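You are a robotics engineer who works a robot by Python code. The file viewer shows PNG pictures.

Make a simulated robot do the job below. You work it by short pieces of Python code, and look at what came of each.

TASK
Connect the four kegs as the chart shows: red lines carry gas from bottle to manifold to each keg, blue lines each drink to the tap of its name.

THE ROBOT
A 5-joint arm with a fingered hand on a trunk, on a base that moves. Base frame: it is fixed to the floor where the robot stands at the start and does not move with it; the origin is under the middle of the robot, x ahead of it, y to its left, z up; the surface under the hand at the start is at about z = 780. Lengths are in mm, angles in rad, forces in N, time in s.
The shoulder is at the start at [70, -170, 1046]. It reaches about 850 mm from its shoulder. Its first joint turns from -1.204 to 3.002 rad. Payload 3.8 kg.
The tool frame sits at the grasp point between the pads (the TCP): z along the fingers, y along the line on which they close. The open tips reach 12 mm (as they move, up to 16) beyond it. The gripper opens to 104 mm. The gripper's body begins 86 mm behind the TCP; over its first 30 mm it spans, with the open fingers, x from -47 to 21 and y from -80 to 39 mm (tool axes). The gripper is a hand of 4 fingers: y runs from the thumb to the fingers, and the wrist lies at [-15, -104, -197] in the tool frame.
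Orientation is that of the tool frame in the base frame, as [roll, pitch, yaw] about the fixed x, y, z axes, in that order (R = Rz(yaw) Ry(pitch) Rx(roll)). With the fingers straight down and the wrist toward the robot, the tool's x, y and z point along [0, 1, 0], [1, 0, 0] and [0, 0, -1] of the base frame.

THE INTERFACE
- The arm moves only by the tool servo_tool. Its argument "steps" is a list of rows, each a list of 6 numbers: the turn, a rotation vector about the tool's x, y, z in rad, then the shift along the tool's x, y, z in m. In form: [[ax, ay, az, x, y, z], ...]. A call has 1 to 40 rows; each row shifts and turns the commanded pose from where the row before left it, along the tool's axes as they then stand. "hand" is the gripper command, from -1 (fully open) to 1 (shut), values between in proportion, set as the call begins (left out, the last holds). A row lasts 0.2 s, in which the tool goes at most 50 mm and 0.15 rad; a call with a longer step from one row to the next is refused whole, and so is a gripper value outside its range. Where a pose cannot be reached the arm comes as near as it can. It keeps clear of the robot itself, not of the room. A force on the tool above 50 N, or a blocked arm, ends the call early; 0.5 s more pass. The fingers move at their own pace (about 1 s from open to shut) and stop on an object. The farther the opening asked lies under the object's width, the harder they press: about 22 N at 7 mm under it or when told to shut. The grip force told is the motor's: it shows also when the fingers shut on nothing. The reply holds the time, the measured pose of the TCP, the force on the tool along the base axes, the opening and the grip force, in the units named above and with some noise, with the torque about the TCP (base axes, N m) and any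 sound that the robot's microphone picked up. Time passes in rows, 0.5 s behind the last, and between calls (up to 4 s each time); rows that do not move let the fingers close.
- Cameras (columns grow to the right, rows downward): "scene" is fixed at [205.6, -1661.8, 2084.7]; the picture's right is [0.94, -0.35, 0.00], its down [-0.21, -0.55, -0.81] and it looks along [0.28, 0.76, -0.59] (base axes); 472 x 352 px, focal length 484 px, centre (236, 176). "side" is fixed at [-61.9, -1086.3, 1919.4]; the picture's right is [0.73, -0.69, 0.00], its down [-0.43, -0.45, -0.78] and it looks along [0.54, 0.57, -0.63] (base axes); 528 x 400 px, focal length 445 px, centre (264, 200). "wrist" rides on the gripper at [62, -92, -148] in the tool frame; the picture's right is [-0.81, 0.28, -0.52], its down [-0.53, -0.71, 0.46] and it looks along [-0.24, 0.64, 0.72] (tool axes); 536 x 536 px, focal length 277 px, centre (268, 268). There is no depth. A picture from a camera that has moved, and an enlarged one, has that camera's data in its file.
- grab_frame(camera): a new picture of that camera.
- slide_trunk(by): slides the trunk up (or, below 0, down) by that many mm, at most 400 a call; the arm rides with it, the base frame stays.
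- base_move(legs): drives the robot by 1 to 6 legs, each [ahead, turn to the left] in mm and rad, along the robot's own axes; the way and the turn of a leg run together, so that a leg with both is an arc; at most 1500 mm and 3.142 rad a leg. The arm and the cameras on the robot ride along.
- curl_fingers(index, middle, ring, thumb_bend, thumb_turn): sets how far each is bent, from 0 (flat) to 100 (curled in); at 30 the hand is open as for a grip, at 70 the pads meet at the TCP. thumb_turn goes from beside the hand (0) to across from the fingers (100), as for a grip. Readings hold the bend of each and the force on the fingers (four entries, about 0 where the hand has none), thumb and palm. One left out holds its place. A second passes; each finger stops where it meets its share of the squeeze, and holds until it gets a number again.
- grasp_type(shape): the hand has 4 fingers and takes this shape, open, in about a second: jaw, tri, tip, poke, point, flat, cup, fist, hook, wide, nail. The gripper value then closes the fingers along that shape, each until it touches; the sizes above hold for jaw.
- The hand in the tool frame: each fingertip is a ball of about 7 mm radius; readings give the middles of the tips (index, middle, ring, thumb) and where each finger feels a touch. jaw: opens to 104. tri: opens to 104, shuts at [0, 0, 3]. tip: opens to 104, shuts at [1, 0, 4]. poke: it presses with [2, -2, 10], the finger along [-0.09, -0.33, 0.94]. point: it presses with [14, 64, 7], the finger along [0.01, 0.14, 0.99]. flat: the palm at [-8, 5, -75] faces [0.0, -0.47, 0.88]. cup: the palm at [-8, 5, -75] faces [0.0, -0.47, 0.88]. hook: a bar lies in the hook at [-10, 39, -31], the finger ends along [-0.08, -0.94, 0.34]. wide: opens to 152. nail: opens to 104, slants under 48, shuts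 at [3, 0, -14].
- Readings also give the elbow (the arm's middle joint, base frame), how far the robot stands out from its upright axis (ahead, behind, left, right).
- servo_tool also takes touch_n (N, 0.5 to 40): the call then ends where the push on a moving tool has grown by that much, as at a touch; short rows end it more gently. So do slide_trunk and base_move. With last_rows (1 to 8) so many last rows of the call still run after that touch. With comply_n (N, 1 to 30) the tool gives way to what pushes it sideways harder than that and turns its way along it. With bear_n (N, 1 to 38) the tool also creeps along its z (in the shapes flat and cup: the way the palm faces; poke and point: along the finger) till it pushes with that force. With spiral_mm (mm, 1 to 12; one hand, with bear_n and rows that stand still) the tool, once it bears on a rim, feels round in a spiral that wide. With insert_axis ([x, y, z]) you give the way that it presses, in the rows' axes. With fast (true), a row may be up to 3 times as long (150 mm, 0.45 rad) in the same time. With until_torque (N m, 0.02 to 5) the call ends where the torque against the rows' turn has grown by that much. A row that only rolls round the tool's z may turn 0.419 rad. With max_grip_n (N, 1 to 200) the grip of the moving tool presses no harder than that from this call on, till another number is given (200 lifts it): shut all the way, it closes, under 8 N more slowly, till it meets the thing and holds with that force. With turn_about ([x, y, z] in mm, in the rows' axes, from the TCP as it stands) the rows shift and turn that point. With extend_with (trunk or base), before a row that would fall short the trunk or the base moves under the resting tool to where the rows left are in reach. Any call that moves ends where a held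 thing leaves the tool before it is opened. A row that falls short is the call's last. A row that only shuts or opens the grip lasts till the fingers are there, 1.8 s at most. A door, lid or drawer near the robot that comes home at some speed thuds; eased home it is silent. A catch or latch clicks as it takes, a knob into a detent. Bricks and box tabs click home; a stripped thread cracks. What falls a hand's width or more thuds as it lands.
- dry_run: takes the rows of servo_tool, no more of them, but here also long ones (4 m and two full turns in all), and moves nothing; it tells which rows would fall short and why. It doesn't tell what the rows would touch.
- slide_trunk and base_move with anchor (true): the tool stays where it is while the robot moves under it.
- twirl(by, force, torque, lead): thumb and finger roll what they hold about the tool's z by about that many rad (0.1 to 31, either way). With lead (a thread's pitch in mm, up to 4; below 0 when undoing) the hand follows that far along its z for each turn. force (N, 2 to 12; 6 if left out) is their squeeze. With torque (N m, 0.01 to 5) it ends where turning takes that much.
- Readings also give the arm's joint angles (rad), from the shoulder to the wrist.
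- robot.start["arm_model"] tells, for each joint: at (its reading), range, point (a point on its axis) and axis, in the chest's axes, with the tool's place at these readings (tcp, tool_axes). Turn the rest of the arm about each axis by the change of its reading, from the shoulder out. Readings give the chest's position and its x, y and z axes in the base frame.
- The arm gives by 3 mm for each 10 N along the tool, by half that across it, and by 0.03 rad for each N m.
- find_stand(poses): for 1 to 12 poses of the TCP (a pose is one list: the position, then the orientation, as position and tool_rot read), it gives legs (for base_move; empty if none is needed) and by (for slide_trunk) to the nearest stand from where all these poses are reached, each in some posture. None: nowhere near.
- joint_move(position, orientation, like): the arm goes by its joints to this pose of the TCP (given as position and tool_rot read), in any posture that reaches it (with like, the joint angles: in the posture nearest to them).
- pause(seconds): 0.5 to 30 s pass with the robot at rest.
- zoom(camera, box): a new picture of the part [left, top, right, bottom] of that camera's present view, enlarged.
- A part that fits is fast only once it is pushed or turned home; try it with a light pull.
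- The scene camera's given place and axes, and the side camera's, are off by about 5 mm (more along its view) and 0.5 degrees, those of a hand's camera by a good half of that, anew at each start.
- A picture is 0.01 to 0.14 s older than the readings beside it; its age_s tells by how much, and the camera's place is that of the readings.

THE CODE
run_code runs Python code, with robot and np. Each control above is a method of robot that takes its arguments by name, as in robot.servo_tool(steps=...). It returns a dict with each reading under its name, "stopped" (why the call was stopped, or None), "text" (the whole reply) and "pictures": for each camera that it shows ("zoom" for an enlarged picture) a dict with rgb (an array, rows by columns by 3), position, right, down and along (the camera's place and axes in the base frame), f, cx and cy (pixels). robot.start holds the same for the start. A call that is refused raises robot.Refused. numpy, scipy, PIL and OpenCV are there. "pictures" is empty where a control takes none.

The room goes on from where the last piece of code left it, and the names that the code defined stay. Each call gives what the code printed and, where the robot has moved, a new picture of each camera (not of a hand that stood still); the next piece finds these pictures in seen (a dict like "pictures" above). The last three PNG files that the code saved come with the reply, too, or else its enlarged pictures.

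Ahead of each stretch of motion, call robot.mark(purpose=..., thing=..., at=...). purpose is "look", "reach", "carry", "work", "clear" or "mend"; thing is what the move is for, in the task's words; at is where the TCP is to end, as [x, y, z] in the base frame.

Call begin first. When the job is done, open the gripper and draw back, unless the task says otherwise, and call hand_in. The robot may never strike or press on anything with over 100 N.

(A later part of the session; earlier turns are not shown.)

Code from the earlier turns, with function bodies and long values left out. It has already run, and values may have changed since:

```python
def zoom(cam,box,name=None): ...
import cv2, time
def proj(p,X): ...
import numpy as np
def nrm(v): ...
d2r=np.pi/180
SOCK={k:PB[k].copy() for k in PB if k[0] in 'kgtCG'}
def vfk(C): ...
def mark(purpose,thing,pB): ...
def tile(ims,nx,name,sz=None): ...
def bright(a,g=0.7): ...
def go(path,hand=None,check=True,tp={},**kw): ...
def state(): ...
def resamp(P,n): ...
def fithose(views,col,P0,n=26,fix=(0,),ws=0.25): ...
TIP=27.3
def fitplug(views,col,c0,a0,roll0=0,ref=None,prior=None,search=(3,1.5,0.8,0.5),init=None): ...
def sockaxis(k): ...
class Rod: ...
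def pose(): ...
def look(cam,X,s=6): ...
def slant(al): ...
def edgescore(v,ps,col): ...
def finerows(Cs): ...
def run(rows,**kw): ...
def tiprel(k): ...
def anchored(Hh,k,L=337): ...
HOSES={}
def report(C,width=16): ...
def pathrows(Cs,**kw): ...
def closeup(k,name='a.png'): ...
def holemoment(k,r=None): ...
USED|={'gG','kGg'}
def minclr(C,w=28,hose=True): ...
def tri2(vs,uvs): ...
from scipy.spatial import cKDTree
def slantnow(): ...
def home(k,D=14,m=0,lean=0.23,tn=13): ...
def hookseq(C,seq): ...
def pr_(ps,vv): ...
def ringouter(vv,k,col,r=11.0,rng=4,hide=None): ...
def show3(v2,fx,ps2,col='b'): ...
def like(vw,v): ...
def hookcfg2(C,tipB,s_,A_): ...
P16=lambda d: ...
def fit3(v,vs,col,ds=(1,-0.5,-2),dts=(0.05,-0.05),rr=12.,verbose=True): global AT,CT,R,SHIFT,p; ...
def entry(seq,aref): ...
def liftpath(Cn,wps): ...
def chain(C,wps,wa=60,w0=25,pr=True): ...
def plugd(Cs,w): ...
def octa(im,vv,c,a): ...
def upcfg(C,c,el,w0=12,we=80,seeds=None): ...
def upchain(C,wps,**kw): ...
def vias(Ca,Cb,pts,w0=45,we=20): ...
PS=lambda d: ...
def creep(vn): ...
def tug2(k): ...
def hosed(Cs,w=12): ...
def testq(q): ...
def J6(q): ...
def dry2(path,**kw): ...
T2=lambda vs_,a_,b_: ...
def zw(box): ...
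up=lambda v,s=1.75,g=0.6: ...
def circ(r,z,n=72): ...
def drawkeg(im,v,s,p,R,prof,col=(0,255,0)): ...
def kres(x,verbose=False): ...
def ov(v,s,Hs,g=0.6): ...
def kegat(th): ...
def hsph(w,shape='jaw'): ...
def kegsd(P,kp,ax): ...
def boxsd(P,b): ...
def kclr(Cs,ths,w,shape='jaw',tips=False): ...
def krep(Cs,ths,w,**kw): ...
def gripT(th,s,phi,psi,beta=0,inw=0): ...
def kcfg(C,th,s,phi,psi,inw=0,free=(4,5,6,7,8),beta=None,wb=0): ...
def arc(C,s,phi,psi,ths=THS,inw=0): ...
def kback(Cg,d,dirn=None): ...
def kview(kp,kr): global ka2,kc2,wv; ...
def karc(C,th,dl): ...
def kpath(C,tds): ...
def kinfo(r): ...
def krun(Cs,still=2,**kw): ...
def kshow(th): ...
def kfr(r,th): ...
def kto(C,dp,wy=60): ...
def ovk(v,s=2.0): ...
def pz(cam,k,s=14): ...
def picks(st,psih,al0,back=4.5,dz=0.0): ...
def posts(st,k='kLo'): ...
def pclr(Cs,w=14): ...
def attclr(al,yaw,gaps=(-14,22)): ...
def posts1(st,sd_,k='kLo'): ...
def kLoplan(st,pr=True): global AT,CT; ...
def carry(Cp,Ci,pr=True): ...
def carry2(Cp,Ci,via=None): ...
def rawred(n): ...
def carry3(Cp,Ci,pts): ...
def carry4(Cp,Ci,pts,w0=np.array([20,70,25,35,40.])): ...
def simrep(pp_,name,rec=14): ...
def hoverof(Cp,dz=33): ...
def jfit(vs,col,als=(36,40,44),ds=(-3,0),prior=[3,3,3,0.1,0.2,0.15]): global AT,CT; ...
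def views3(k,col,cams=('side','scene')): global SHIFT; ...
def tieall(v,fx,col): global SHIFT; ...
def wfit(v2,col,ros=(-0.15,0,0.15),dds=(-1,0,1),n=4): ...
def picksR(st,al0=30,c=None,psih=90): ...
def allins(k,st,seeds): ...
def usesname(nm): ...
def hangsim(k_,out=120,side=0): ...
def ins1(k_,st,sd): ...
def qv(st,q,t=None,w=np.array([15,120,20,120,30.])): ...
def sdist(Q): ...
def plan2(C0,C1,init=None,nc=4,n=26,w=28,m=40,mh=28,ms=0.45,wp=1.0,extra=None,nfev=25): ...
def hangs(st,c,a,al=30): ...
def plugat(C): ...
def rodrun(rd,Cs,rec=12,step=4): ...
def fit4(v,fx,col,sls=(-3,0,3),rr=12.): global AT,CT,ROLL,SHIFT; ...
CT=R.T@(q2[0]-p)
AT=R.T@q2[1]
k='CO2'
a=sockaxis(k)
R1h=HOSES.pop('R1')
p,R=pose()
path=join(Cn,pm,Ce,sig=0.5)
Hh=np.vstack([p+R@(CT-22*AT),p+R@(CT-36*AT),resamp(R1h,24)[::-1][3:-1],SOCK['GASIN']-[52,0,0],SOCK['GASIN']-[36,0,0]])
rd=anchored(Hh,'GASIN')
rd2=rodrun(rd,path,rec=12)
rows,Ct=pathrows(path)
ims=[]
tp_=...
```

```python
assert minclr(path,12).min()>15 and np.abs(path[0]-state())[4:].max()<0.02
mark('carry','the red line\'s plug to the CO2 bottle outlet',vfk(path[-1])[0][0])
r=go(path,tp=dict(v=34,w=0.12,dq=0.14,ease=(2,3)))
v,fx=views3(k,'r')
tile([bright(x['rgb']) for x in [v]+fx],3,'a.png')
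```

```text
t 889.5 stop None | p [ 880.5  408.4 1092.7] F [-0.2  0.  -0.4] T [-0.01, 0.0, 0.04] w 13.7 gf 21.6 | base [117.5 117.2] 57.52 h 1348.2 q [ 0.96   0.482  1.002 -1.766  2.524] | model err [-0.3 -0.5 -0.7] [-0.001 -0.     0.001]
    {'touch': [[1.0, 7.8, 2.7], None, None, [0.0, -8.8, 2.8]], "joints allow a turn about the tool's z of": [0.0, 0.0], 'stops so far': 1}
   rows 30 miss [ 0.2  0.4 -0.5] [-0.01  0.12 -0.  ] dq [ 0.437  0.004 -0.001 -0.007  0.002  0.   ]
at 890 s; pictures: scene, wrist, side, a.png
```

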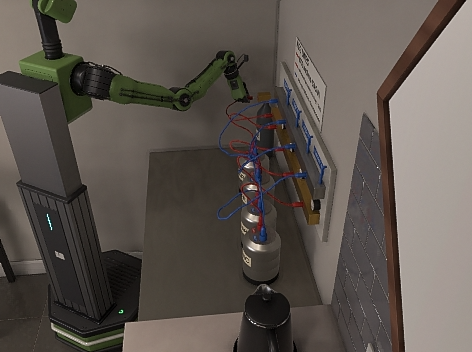

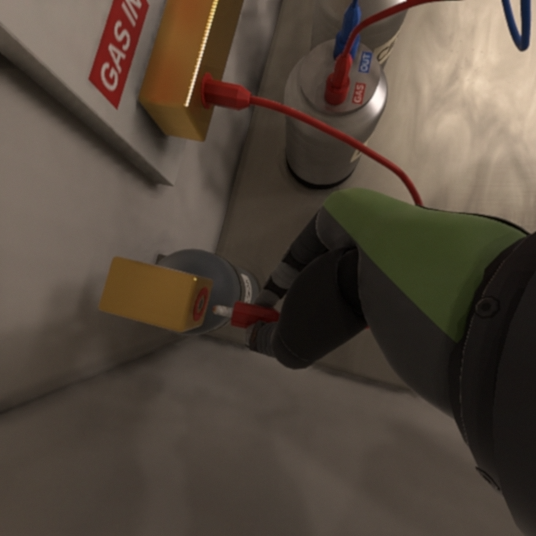

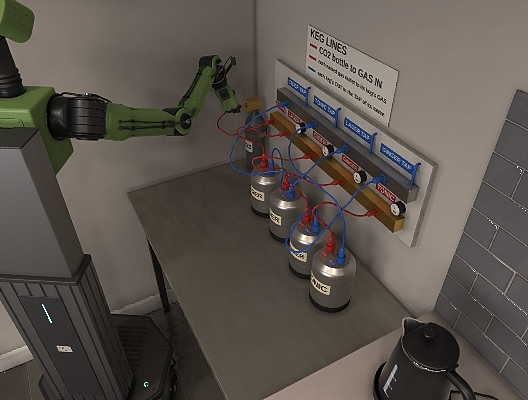

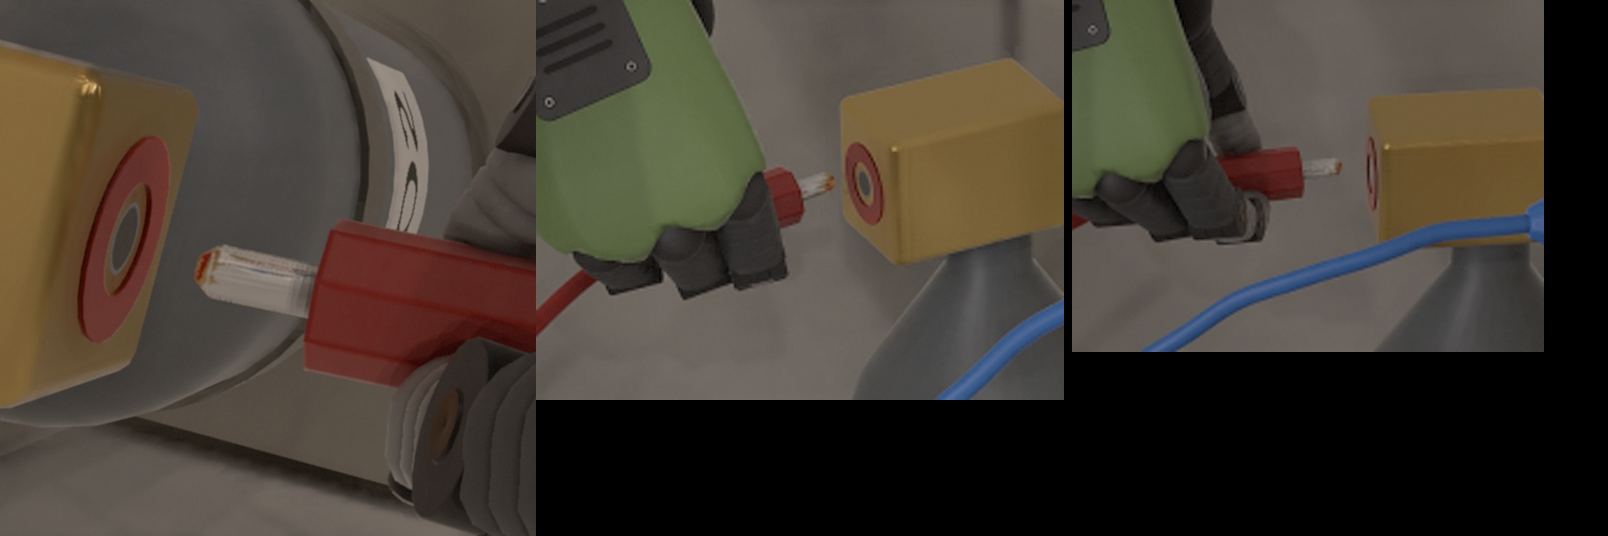

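```python
CT0,AT0=CT.copy(),AT.copy()
SHIFT=np.zeros(3)
v2,fx2,q=fit4(v,fx,'r')
print(SHIFT,CT,AT,tiprel(k))
print(tri2([v2]+fx2,[(198,270),(834-536,181),(1341-1072,166)])-SOCK[k], tri2([v2]+fx2,[(125,239),(865-536,183),(1372-1072,173)])-SOCK[k])
```

```text
wrist [ 1.5 -1.   0.3] 1.94
[ 0.13 -0.08 -0.02] 1.91
[-0.18  0.06  0.06] 1.48
2.18 [4.5 0.2 4.8] [ 0.861 -0.046  0.507] 30.5 roll 1 tip-hole [-9.7  0.9 -0.6] [ 1.    0.04 -0.03]
2.13 [4.5 0.4 5. ] [ 0.859 -0.054  0.509] 30.7 roll 0 tip-hole [-9.7  1.1 -0.8] [ 1.    0.05 -0.03]
2.12 [4.4 0.5 5.2] [ 0.857 -0.053  0.512] 30.9 roll -0 tip-hole [-9.6  1.1 -1.1] [ 1.    0.05 -0.03]
1.84 [5.4 0.3 5.5] [ 0.841 -0.032  0.541] 32.7 roll 0 tip-hole [-8.7  1.3 -1.9] [ 1.    0.05 -0.07]
[ 1.49337817 -1.04572381  0.33949202] [4.50136596 0.24750963 4.79531686] [ 0.86063797 -0.04571479  0.50716116] (array([-9.7,  0.9, -0.6]), array([ 0.999,  0.039, -0.032]))
[-9.69707245  0.95573336  2.71533519] [0.06147177 0.06112959 0.06782774]
at 890 s; pictures: a.png
```

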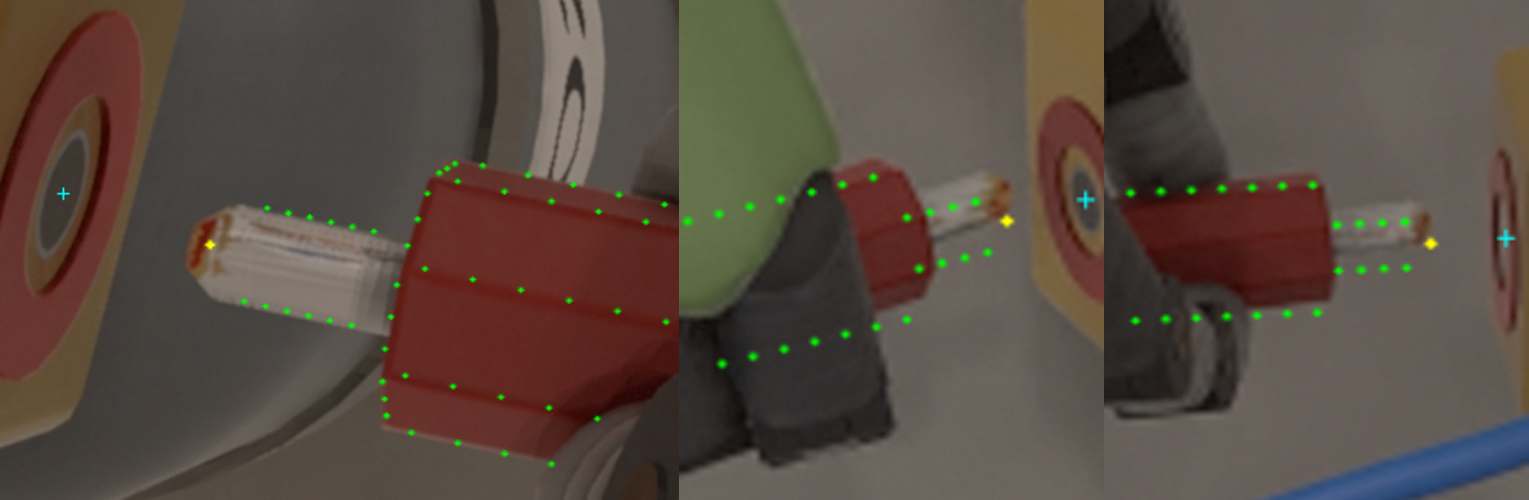

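```python
p,R=pose(); p=p+SHIFT
tipW=tri2([v2]+fx2,[(198,270),(834-536,181),(1341-1072,166)])
res=[]
for sl in (24,26,28,30):
  for ro in (-5*d2r,5*d2r):
    a0=R@nrm(slant(sl)+[0,-0.035,0])
    qq=fitplug([v2]+fx2,'r',tipW-TIP*a0,a0,ro,ref=R[:,1],search=(1.0,0.7,0.4),prior=[2,2,2,0.1,0.1,0.2])[0]
    s_=[edgescore(v_,qq,'r') for v_ in [v2]+fx2]; res.append((np.nansum(s_),qq,s_))
res.sort(key=lambda o:-o[0])
for s_,qq,ss in res[:6]:
    c_=R.T@(qq[0]-p); a_=R.T@qq[1]; print(np.round(ss,2),c_.round(1),a_.round(3),np.degrees(np.arctan2(a_[2],a_[0])).round(1),'roll %.0f'%(qq[4]/d2r),'tip-hole',(qq[0]+TIP*qq[1]-SOCK[k]).round(1),qq[1].round(3))
q=res[0][1]; CT=R.T@(q[0]-p); AT=R.T@q[1]; ROLL=q[4]; show3(v2,fx2,q,'r')
```

```text
[0.86 0.97 0.85] [ 5.  -0.8  3.4] [ 0.883 -0.075  0.464] 27.7 roll 1 tip-hole [-9.9  0.7  2.8] [0.999 0.033 0.025]
[0.87 0.96 0.82] [ 5.1 -0.9  3. ] [ 0.875 -0.07   0.479] 28.7 roll 1 tip-hole [-10.    0.8   2.6] [0.999 0.04  0.008]
[0.84 0.98 0.79] [ 5.  -0.9  3.4] [ 0.884 -0.071  0.462] 27.6 roll -3 tip-hole [-9.9  0.7  2.8] [0.999 0.029 0.023]
[0.83 0.95 0.72] [ 5.1 -1.1  2.7] [ 0.873 -0.068  0.484] 29.0 roll -2 tip-hole [-10.1   0.8   2.8] [0.999 0.041 0.002]
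[0.68 0.98 0.84] [ 4.9 -1.1  4.2] [ 0.9   -0.066  0.43 ] 25.5 roll 4 tip-hole [-9.7  0.5  3. ] [0.999 0.003 0.049]
[0.64 0.97 0.87] [ 4.8 -1.   4.9] [ 0.914 -0.072  0.4  ] 23.6 roll 3 tip-hole [-9.4  0.5  3.3] [ 0.997 -0.012  0.08 ]
at 890 s; pictures: a.png
```

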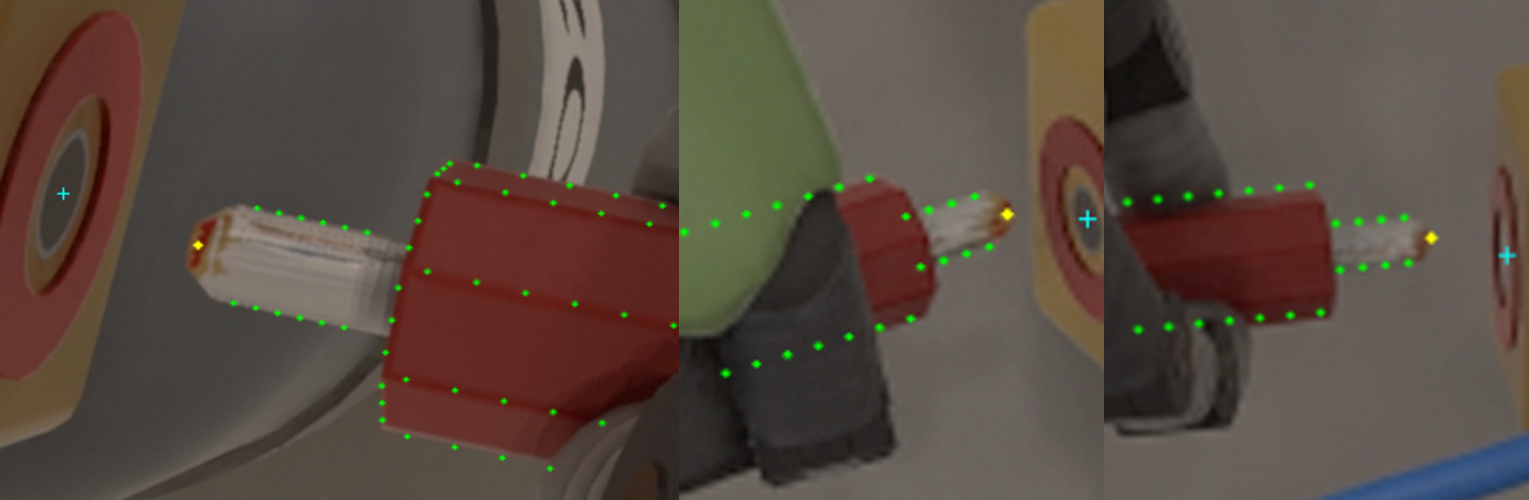

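```python
p,R=pose(); pf,Rf=[x[0] for x in vfk(state())[:2]]
OFF=(p+SHIFT+R@(CT+TIP*AT))-(pf+Rf@(CT+TIP*AT)); s0=slantnow()
Cs=entry([((-7.8,0.3,1.2),s0),((-5.5,0,0),s0),((-3,0,0),s0)],AT)
print(OFF.round(1),(Cs[-1]-Cs[0])[4:].round(3),report(Cs,12))
assert np.abs(Cs[-1]-Cs[0])[4:].max()<0.2 and minclr(Cs,12).min()>15
mark('carry','the red line\'s plug into the CO2 bottle outlet',vfk(Cs[-1])[0][0]+a*9)
r=run(finerows(Cs),touch_n=5)
print(tiprel(k))
v,fx=views3(k,'r')
tile([bright(x['rgb']) for x in [v]+fx],3,'a.png')
```

```text
[ 1.5 -1.1  0.3] [ 0.045 -0.001 -0.089  0.027  0.021] fing 27@3 hand 60@1 arm 44@1 body 209@0 self 198@0 cam 90@1 hose 105@3 jlim 0.24
t 890.5 stop None | p [ 888.6  408.5 1090.1] F [ 0.4  0.5 -0.3] T [-0.03, 0.0, -0.04] w 13.7 gf 22.1 | base [117.6 117.3] 57.52 h 1348.2 q [ 0.998  0.482  0.923 -1.74   2.543] | model err [ 1.4 -0.5 -0.6] [-0.001  0.002  0.001]
    {'touch': [[1.0, 7.1, 3.5], None, None, [0.0, -8.3, 2.0]], "joints allow a turn about the tool's z of": [0.0, 0.0], 'stops so far': 1}
(array([-2.6, -0.3, -0.6]), array([1.   , 0.001, 0.003]))
at 891 s; pictures: scene, wrist, side, a.png
```

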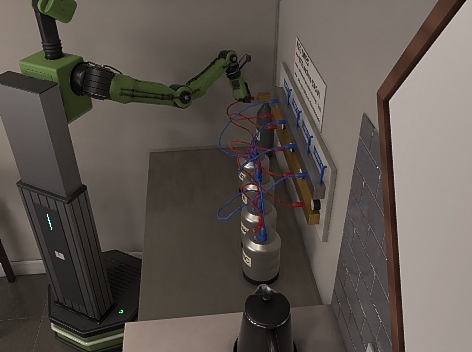

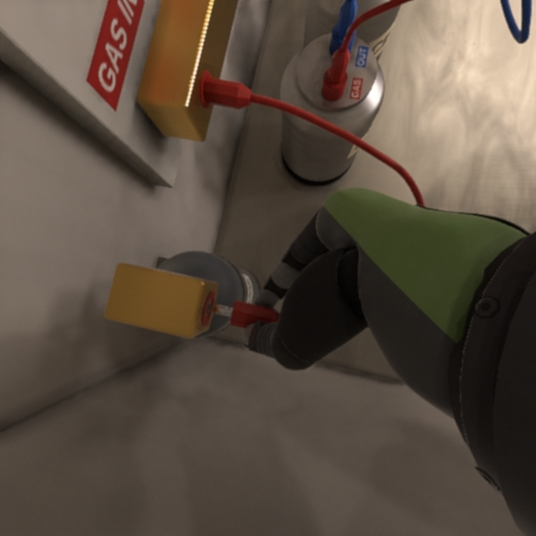

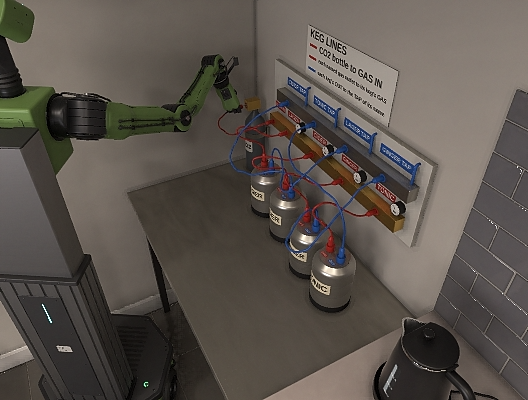

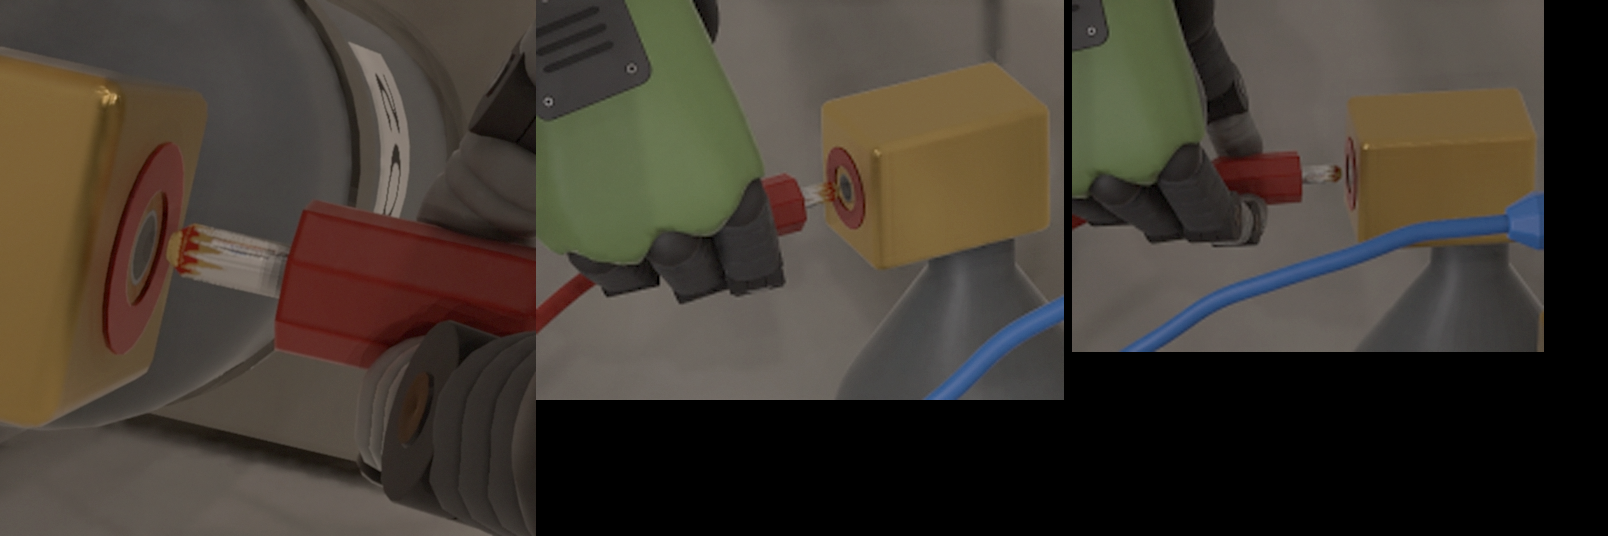

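```python
v2,fx2,q=fit4(v,fx,'r',sls=(-1.5,0,1.5))
print(SHIFT,CT,AT,tiprel(k))
print(tri2([v2]+fx2,[(170,248),(836-536,191),(1341-1072,173)])-SOCK[k], tri2([v2]+fx2,[(144,247),(846-536,188),(1352-1072,173)])-SOCK[k])
```

```text
wrist [-0.5  0.  -0.1] 1.8
[-0.06  0.08  0.09] 1.84
[-0.3   0.08  0.06] 1.39
2.75 [ 5.5 -0.9  2.9] [ 0.892 -0.081  0.445] 26.5 roll 1 tip-hole [-2.9 -0.8  0.4] [ 1.   -0.01  0.02]
2.74 [ 5.5 -0.9  2.9] [ 0.892 -0.08   0.446] 26.6 roll 1 tip-hole [-2.9 -0.8  0.4] [ 1.   -0.01  0.02]
2.74 [ 5.5 -0.9  2.9] [ 0.891 -0.079  0.448] 26.7 roll 1 tip-hole [-2.9 -0.8  0.3] [ 1.   -0.01  0.02]
2.74 [ 5.5 -0.9  2.9] [ 0.891 -0.08   0.448] 26.7 roll 1 tip-hole [-2.9 -0.8  0.3] [ 1.   -0.01  0.02]
[ 1.00095276 -1.01739644  0.21725793] [ 5.50257082 -0.92973764  2.93027807] [ 0.89171716 -0.08109523  0.44526854] (array([-2.9, -0.8,  0.4]), array([ 1.   , -0.006,  0.023]))
[-3.26619878 -0.48809773  0.25512726] [ 0.11027692  0.0196217  -0.08119428]
at 891 s; pictures: a.png
```

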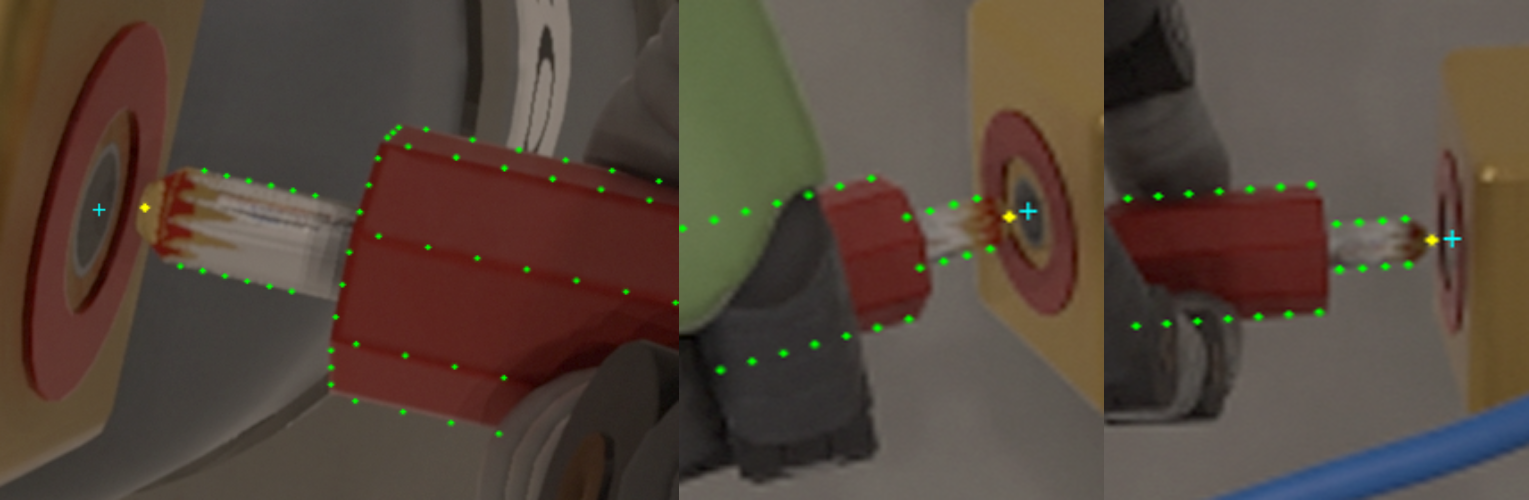

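```python
p,R=pose(); pf,Rf=[x[0] for x in vfk(state())[:2]]
OFF=(p+SHIFT+R@(CT+TIP*AT))-(pf+Rf@(CT+TIP*AT)); s0=slantnow()
Cs=entry([((-1.8,0,0.1),s0),((-0.3,0,0.1),s0),((1.5,0,0.1),s0),((3.3,0,0.1),s0),((5,0,0.1),s0),((6.5,0,0.1),s0)],AT)
assert np.abs(Cs[-1]-Cs[0])[4:].max()<0.2 and minclr(Cs,12).min()>10
r=run(finerows(Cs),touch_n=7)
print(tiprel(k),holemoment(k))
v,fx=views3(k,'r')
tile([bright(x['rgb']) for x in [v]+fx],3,'a.png')
```

```text
t 892.2 stop None | p [ 894.9  409.7 1090.2] F [-2.2  0.5 -0.7] T [0.03, 0.0, 0.01] w 13.1 gf 22.0 | base [116.9 118.4] 57.54 h 1348.6 q [ 1.054  0.485  0.819 -1.705  2.522] | model err [ 0.7 -1.2 -0.9] [ 0.    -0.001  0.001]
    {'touch': [[0.6, 7.3, 3.0], None, None, [-0.6, -7.6, 2.0]], "joints allow a turn about the tool's z of": [0.0, 0.0], 'stops so far': 1}
(array([ 4.4,  0.2, -0.4]), array([ 1.   , -0.005, -0.002])) push 2.2 side(y) 0.2 side(m) 0.8 | moment about m -5 about y 13
at 892 s; pictures: scene, wrist, side, a.png
```

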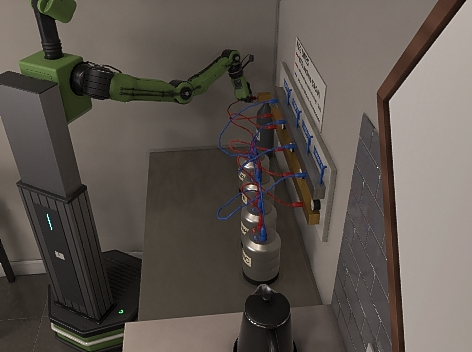

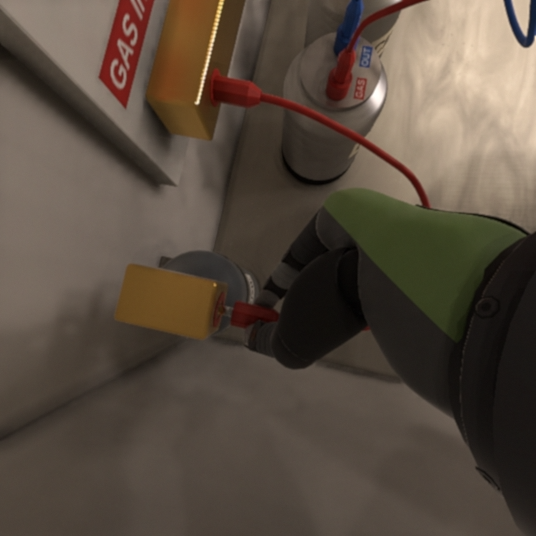

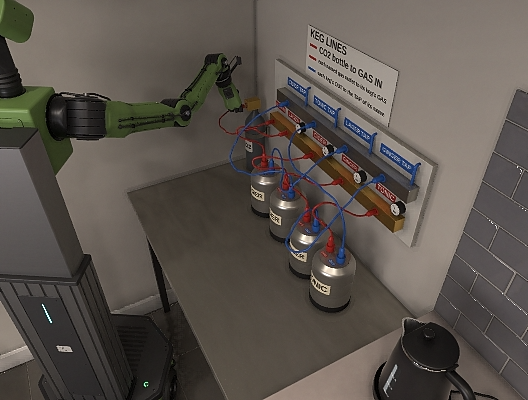

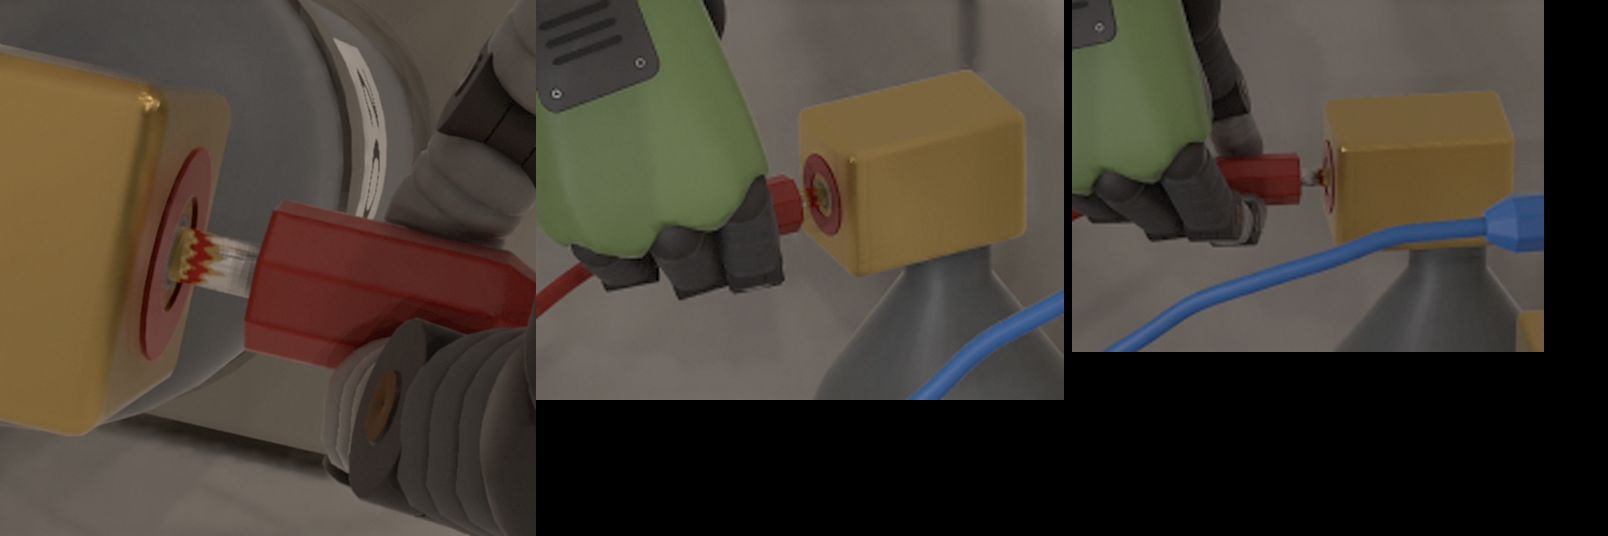

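```python
mark('work','press the red line\'s plug home in the CO2 bottle outlet',pose()[0]+10*sockaxis(k))
r=home(k,15.75,0.3,tn=15)
closeup(k)
```

```text
t 894.5 stop None | p [ 905.8  411.  1092.4] F [-14.4  -2.8  -2.2] T [-0.01, 0.02, -0.03] w 13.4 gf 21.4 | base [112.6 116.4] 57.52 h 1347.4 q [ 1.126  0.49   0.674 -1.618  2.503] | model err [ 2.  -0.7  3. ] [ 0.001 -0.003 -0.001]
    {'touch': [[0.0, 8.6, 3.2], None, None, [0.1, -7.2, 2.1]], "joints allow a turn about the tool's z of": [0.0, 0.0], 'heard': 'snap', 'stops so far': 1}
heard snap depth 17.3 push 14.3 side(y) 4.9 side(m) -0.1 | moment about m -67 about y -18
at 895 s; pictures: scene, wrist, side, a.png
```

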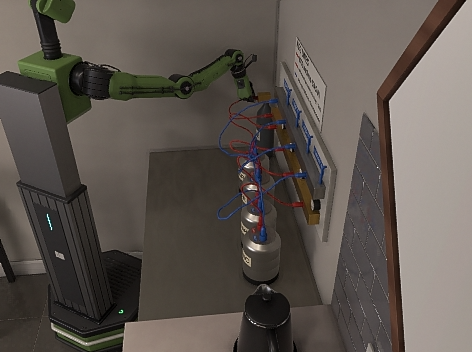

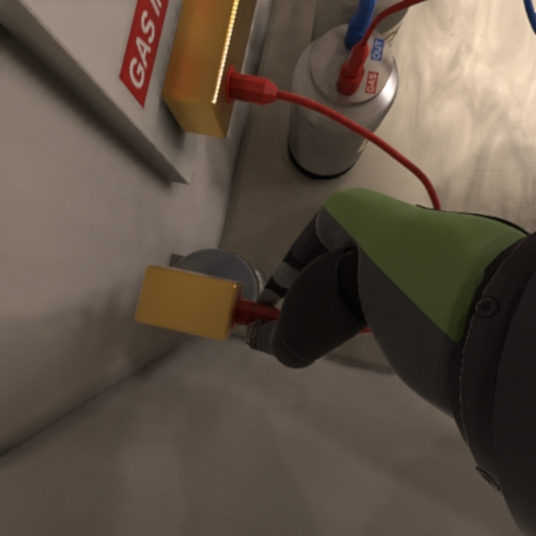

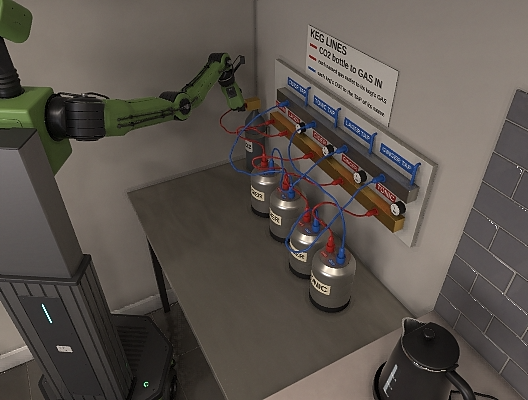

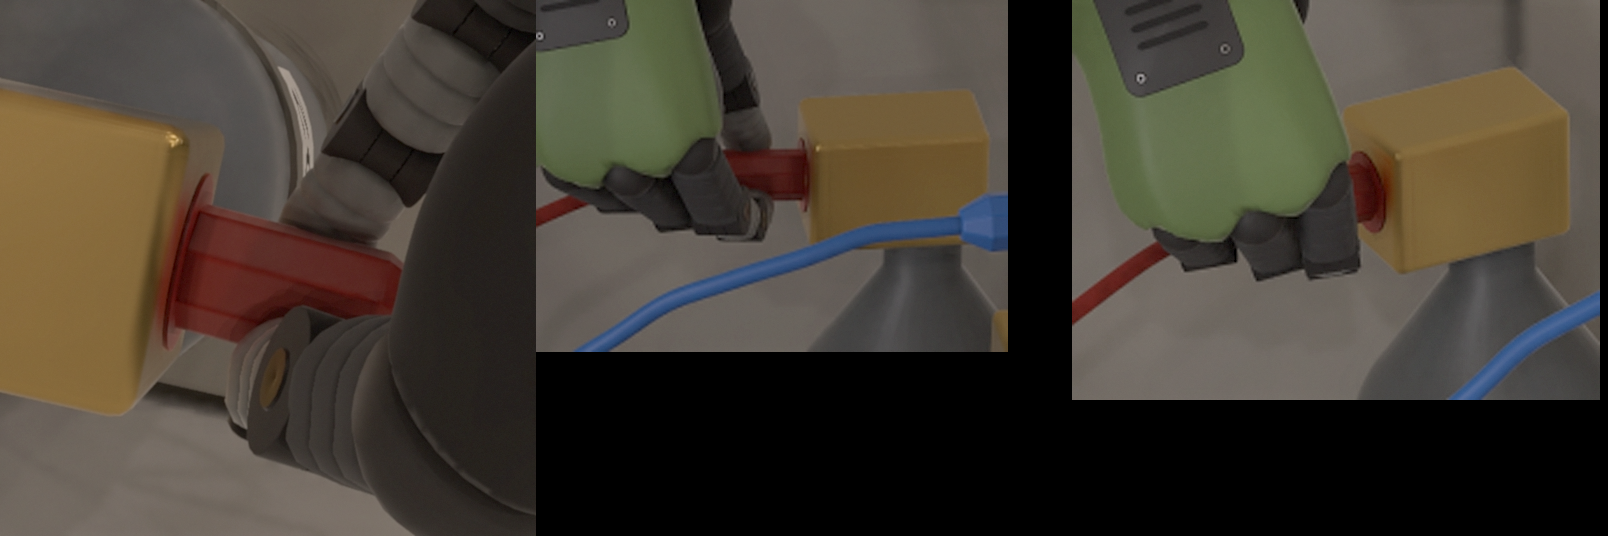

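```python
r=tug2(k)
print(holemoment(k))
closeup(k)
```

```text
t 896.1 stop None | p [ 901.9  410.2 1091.8] F [ 5.   1.1 -0.2] T [-0.02, -0.07, 0.07] w 13.1 gf 22.0 | base [117.5 117.7] 57.5 h 1347.3 q [ 1.075  0.489  0.778 -1.67   2.515] | model err [-0.  -0.5  0.5] [ 0.002 -0.001  0.001]
    {'touch': [[1.1, 7.5, 2.6], None, None, [2.1, -7.3, 2.9]], "joints allow a turn about the tool's z of": [0.0, 0.0], 'stops so far': 1}
pull 5.0 depth 11.4 None
push -5.0 side(y) -1.1 side(m) 0.8 | moment about m -74 about y 35
at 896 s; pictures: scene, wrist, side, a.png
```

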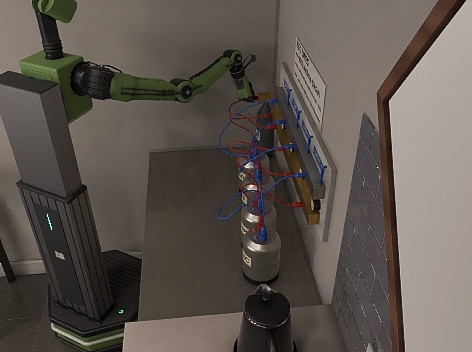

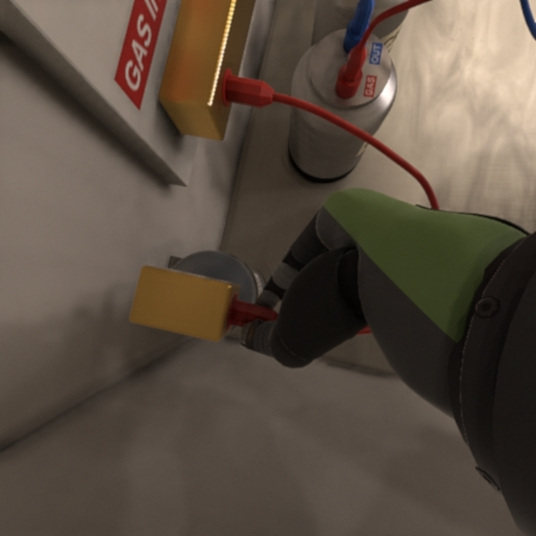

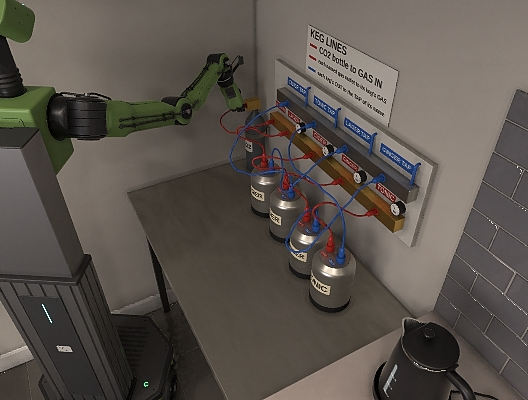

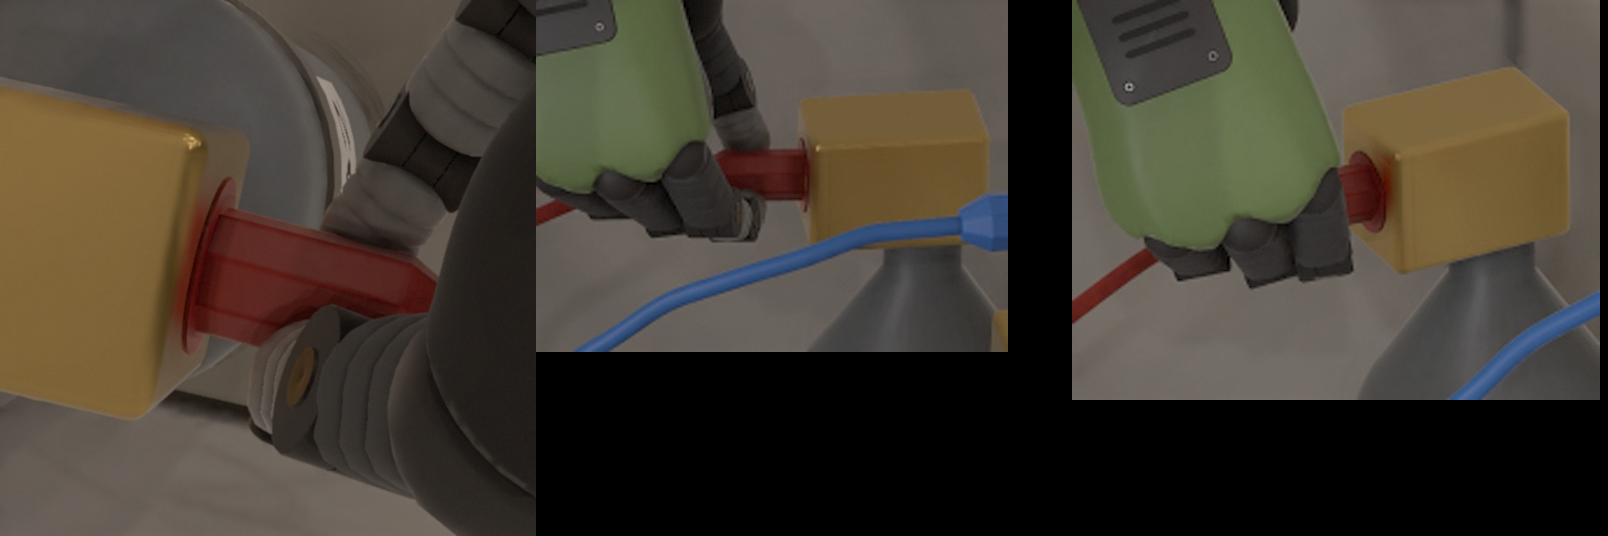

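```python
USED.add(k); print(sorted(USED),len(USED))
ks=['GASIN','gL','gC','gG','gT','tC','tT','tL','tG']
def lab(im,t):
    im=im.copy(); cv2.putText(im,t,(6,22),cv2.FONT_HERSHEY_SIMPLEX,0.8,(255,255,0),2); return im
tile([lab(pz('scene',k_,16),k_) for k_ in ks],4,'a.png')
ks2=['kLg','kLo','kCg','kCo','kGg','kGo','kTg','kTo']
tile([lab(pz('side',k_,14),k_) for k_ in ks2],4,'b.png')
tile([lab(pz('scene',k_,16),k_) for k_ in ks2],4,'c.png')
```

```text
['CO2', 'GASIN', 'gC', 'gG', 'gL', 'gT', 'kCg', 'kCo', 'kGg', 'kGo', 'kLg', 'kLo', 'kTg', 'kTo', 'tC', 'tG', 'tL', 'tT'] 18
at 896 s; pictures: a.png, b.png, c.png
```

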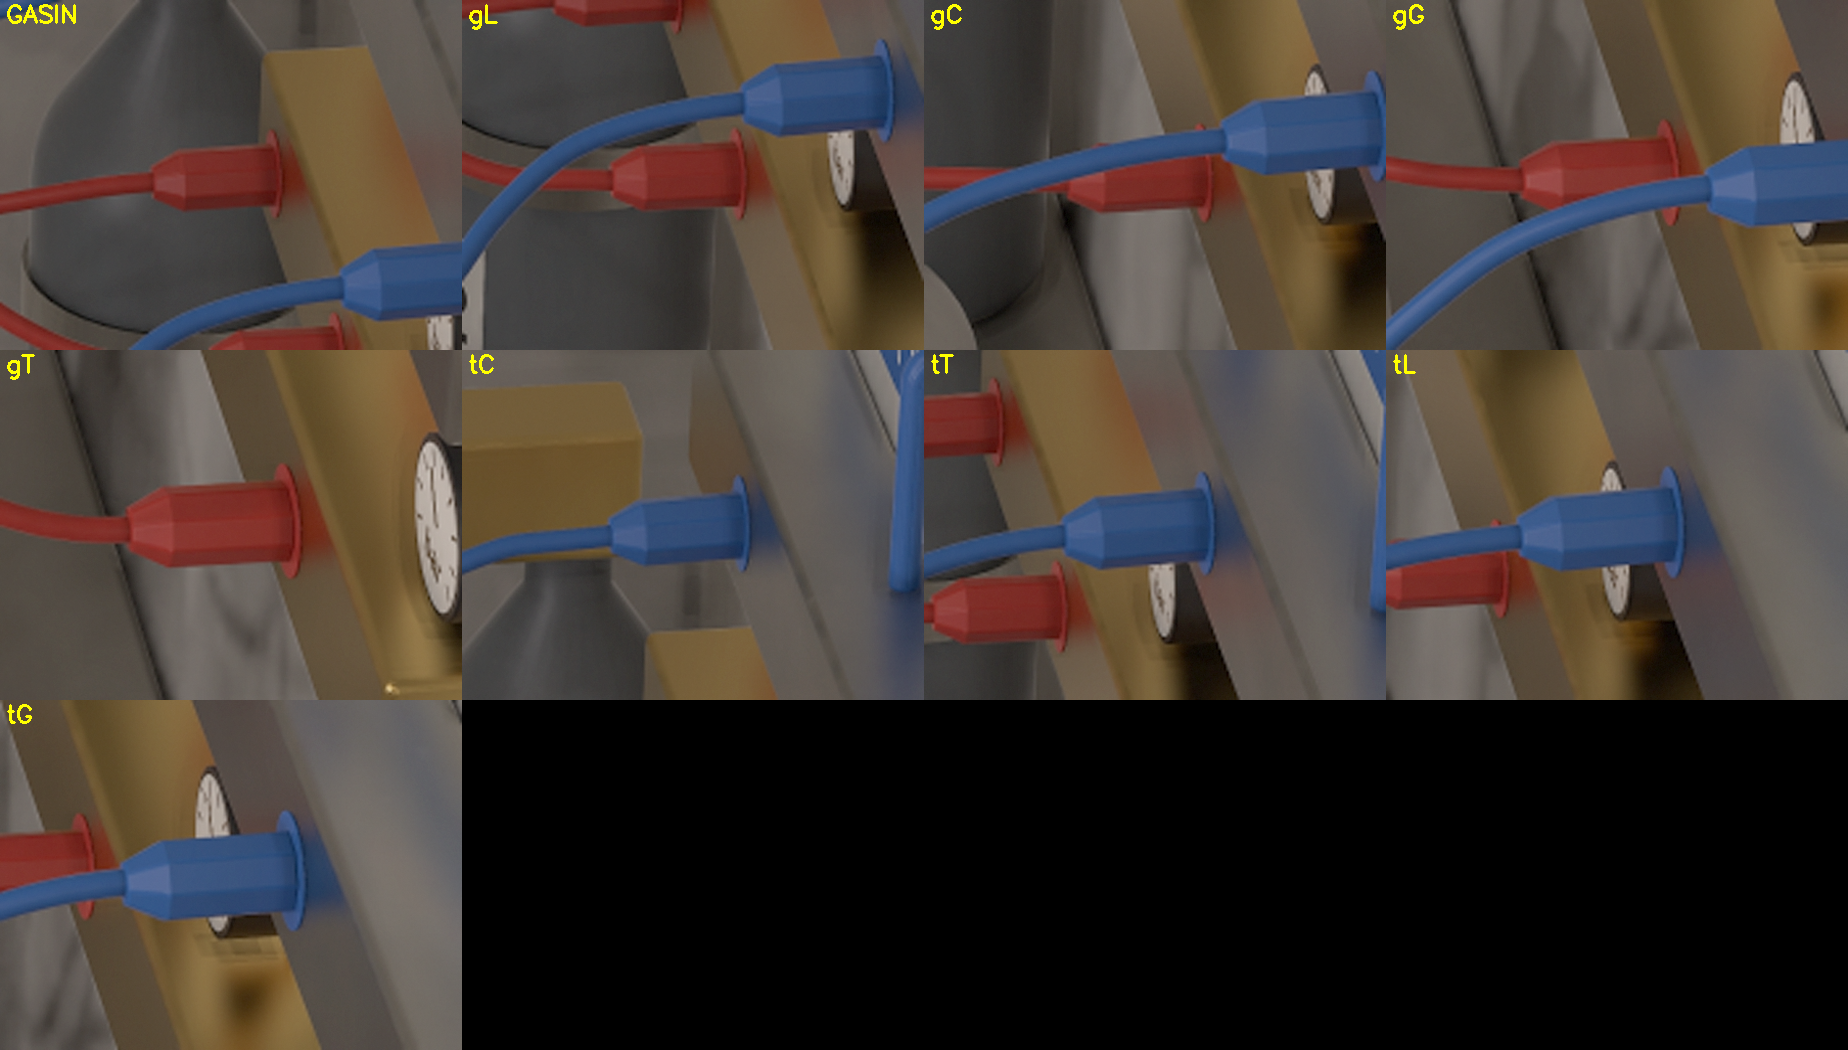

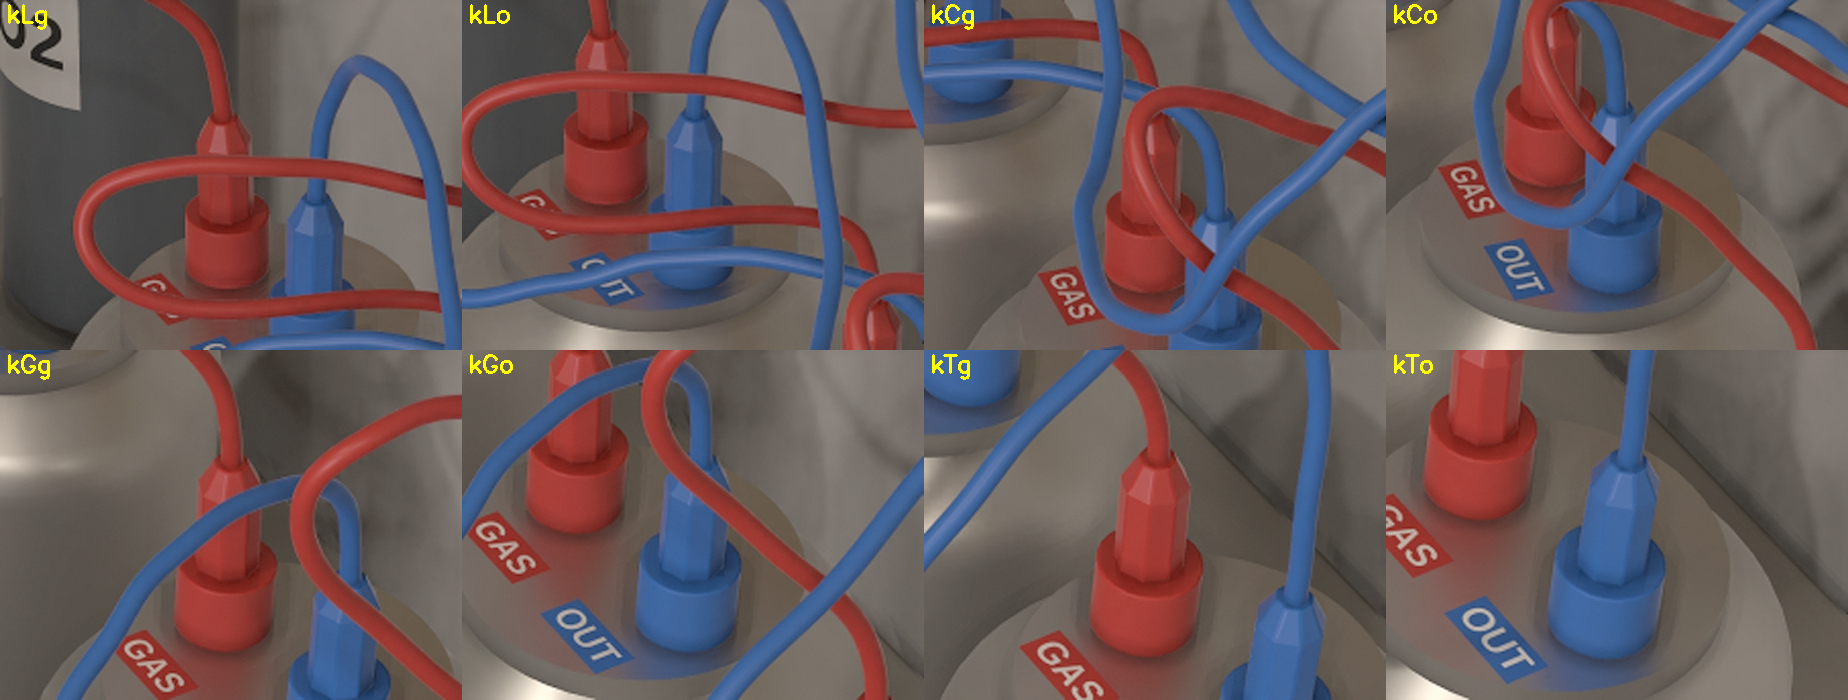

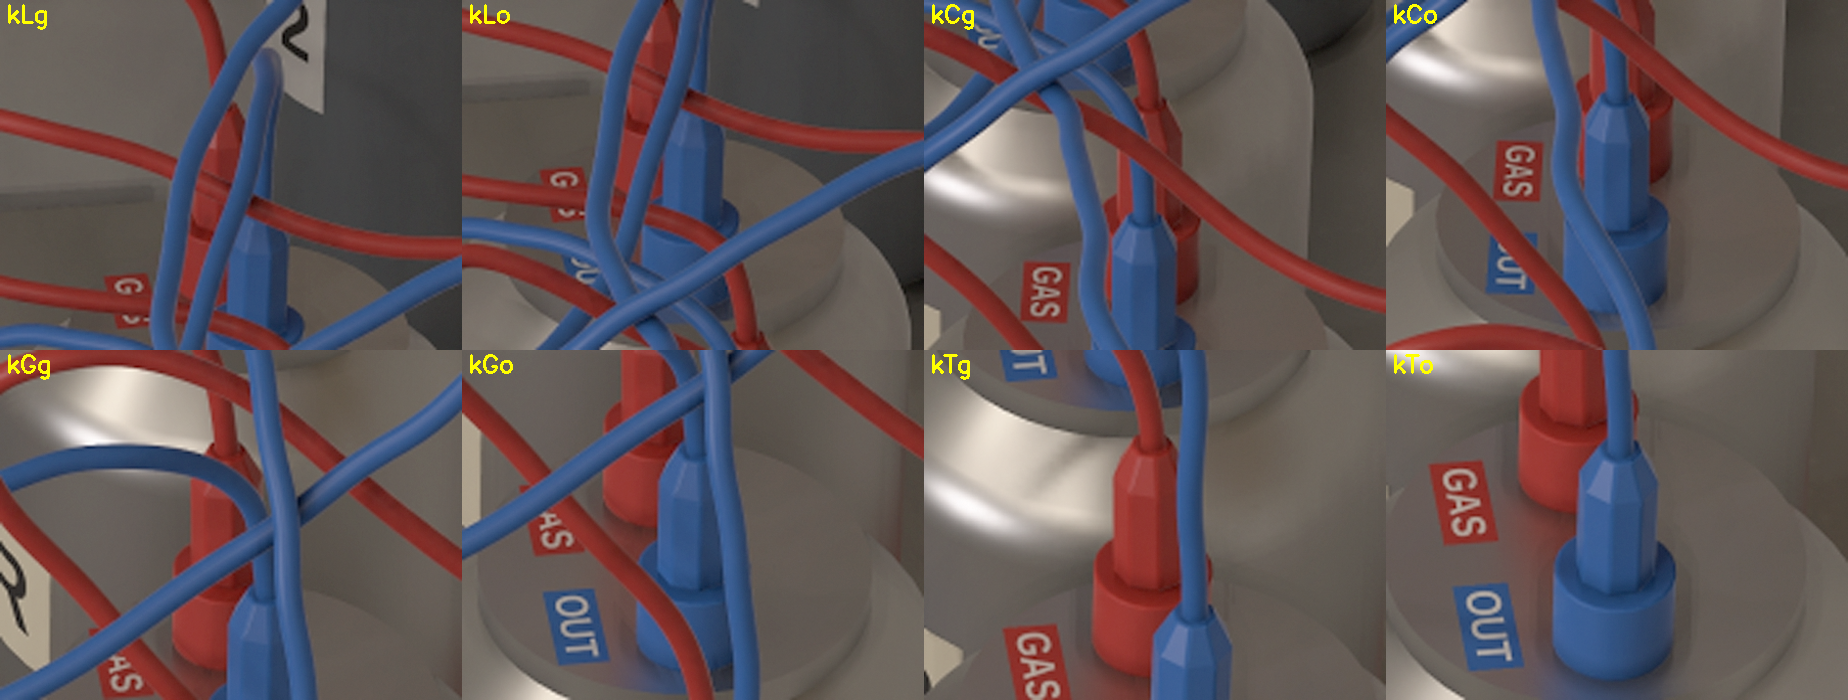

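```python
v1=look('side',np.array([900,-40,1090.]),2.0); v2_=look('side',np.array([1015,30,1380.]),4)
im1=cv2.resize(bright(v1['rgb']),None,fx=2.6,fy=2.6,interpolation=cv2.INTER_CUBIC)
# sharper mosaic from four zooms
def mosaic(cam,box,n=3):
    l,t,r_,b=box; rows_=[]
    for j in range(n):
        rows_.append(np.hstack([zoom(cam,[l+(r_-l)*i/n,t+(b-t)*j/n,l+(r_-l)*(i+1)/n,t+(b-t)*(j+1)/n])['rgb'] for i in range(n)]))
    return np.vstack(rows_)
from PIL import Image
Image.fromarray(bright(mosaic('side',(150,20,150+300,20+227),3))).save('a.png')
Image.fromarray(bright(mosaic('side',(180,100,180+264,100+200+0),3))).save('b.png')
Xm=np.array([830,330,1070.]); vh=[look('scene',Xm,4),look('side',Xm,4)]
PR1=fithose(vh,'r',rd2.X[2:-3],fix=(-1,)); print(PR1.round()[::3])
```

```text
[[ 846.  420. 1076.]
 [ 817.  398. 1077.]
 [ 794.  371. 1070.]
 [ 791.  336. 1063.]
 [ 787.  301. 1067.]
 [ 809.  277. 1063.]
 [ 848.  276. 1064.]
 [ 882.  264. 1072.]
 [ 918.  256. 1081.]]
at 896 s; pictures: a.png, b.png
```

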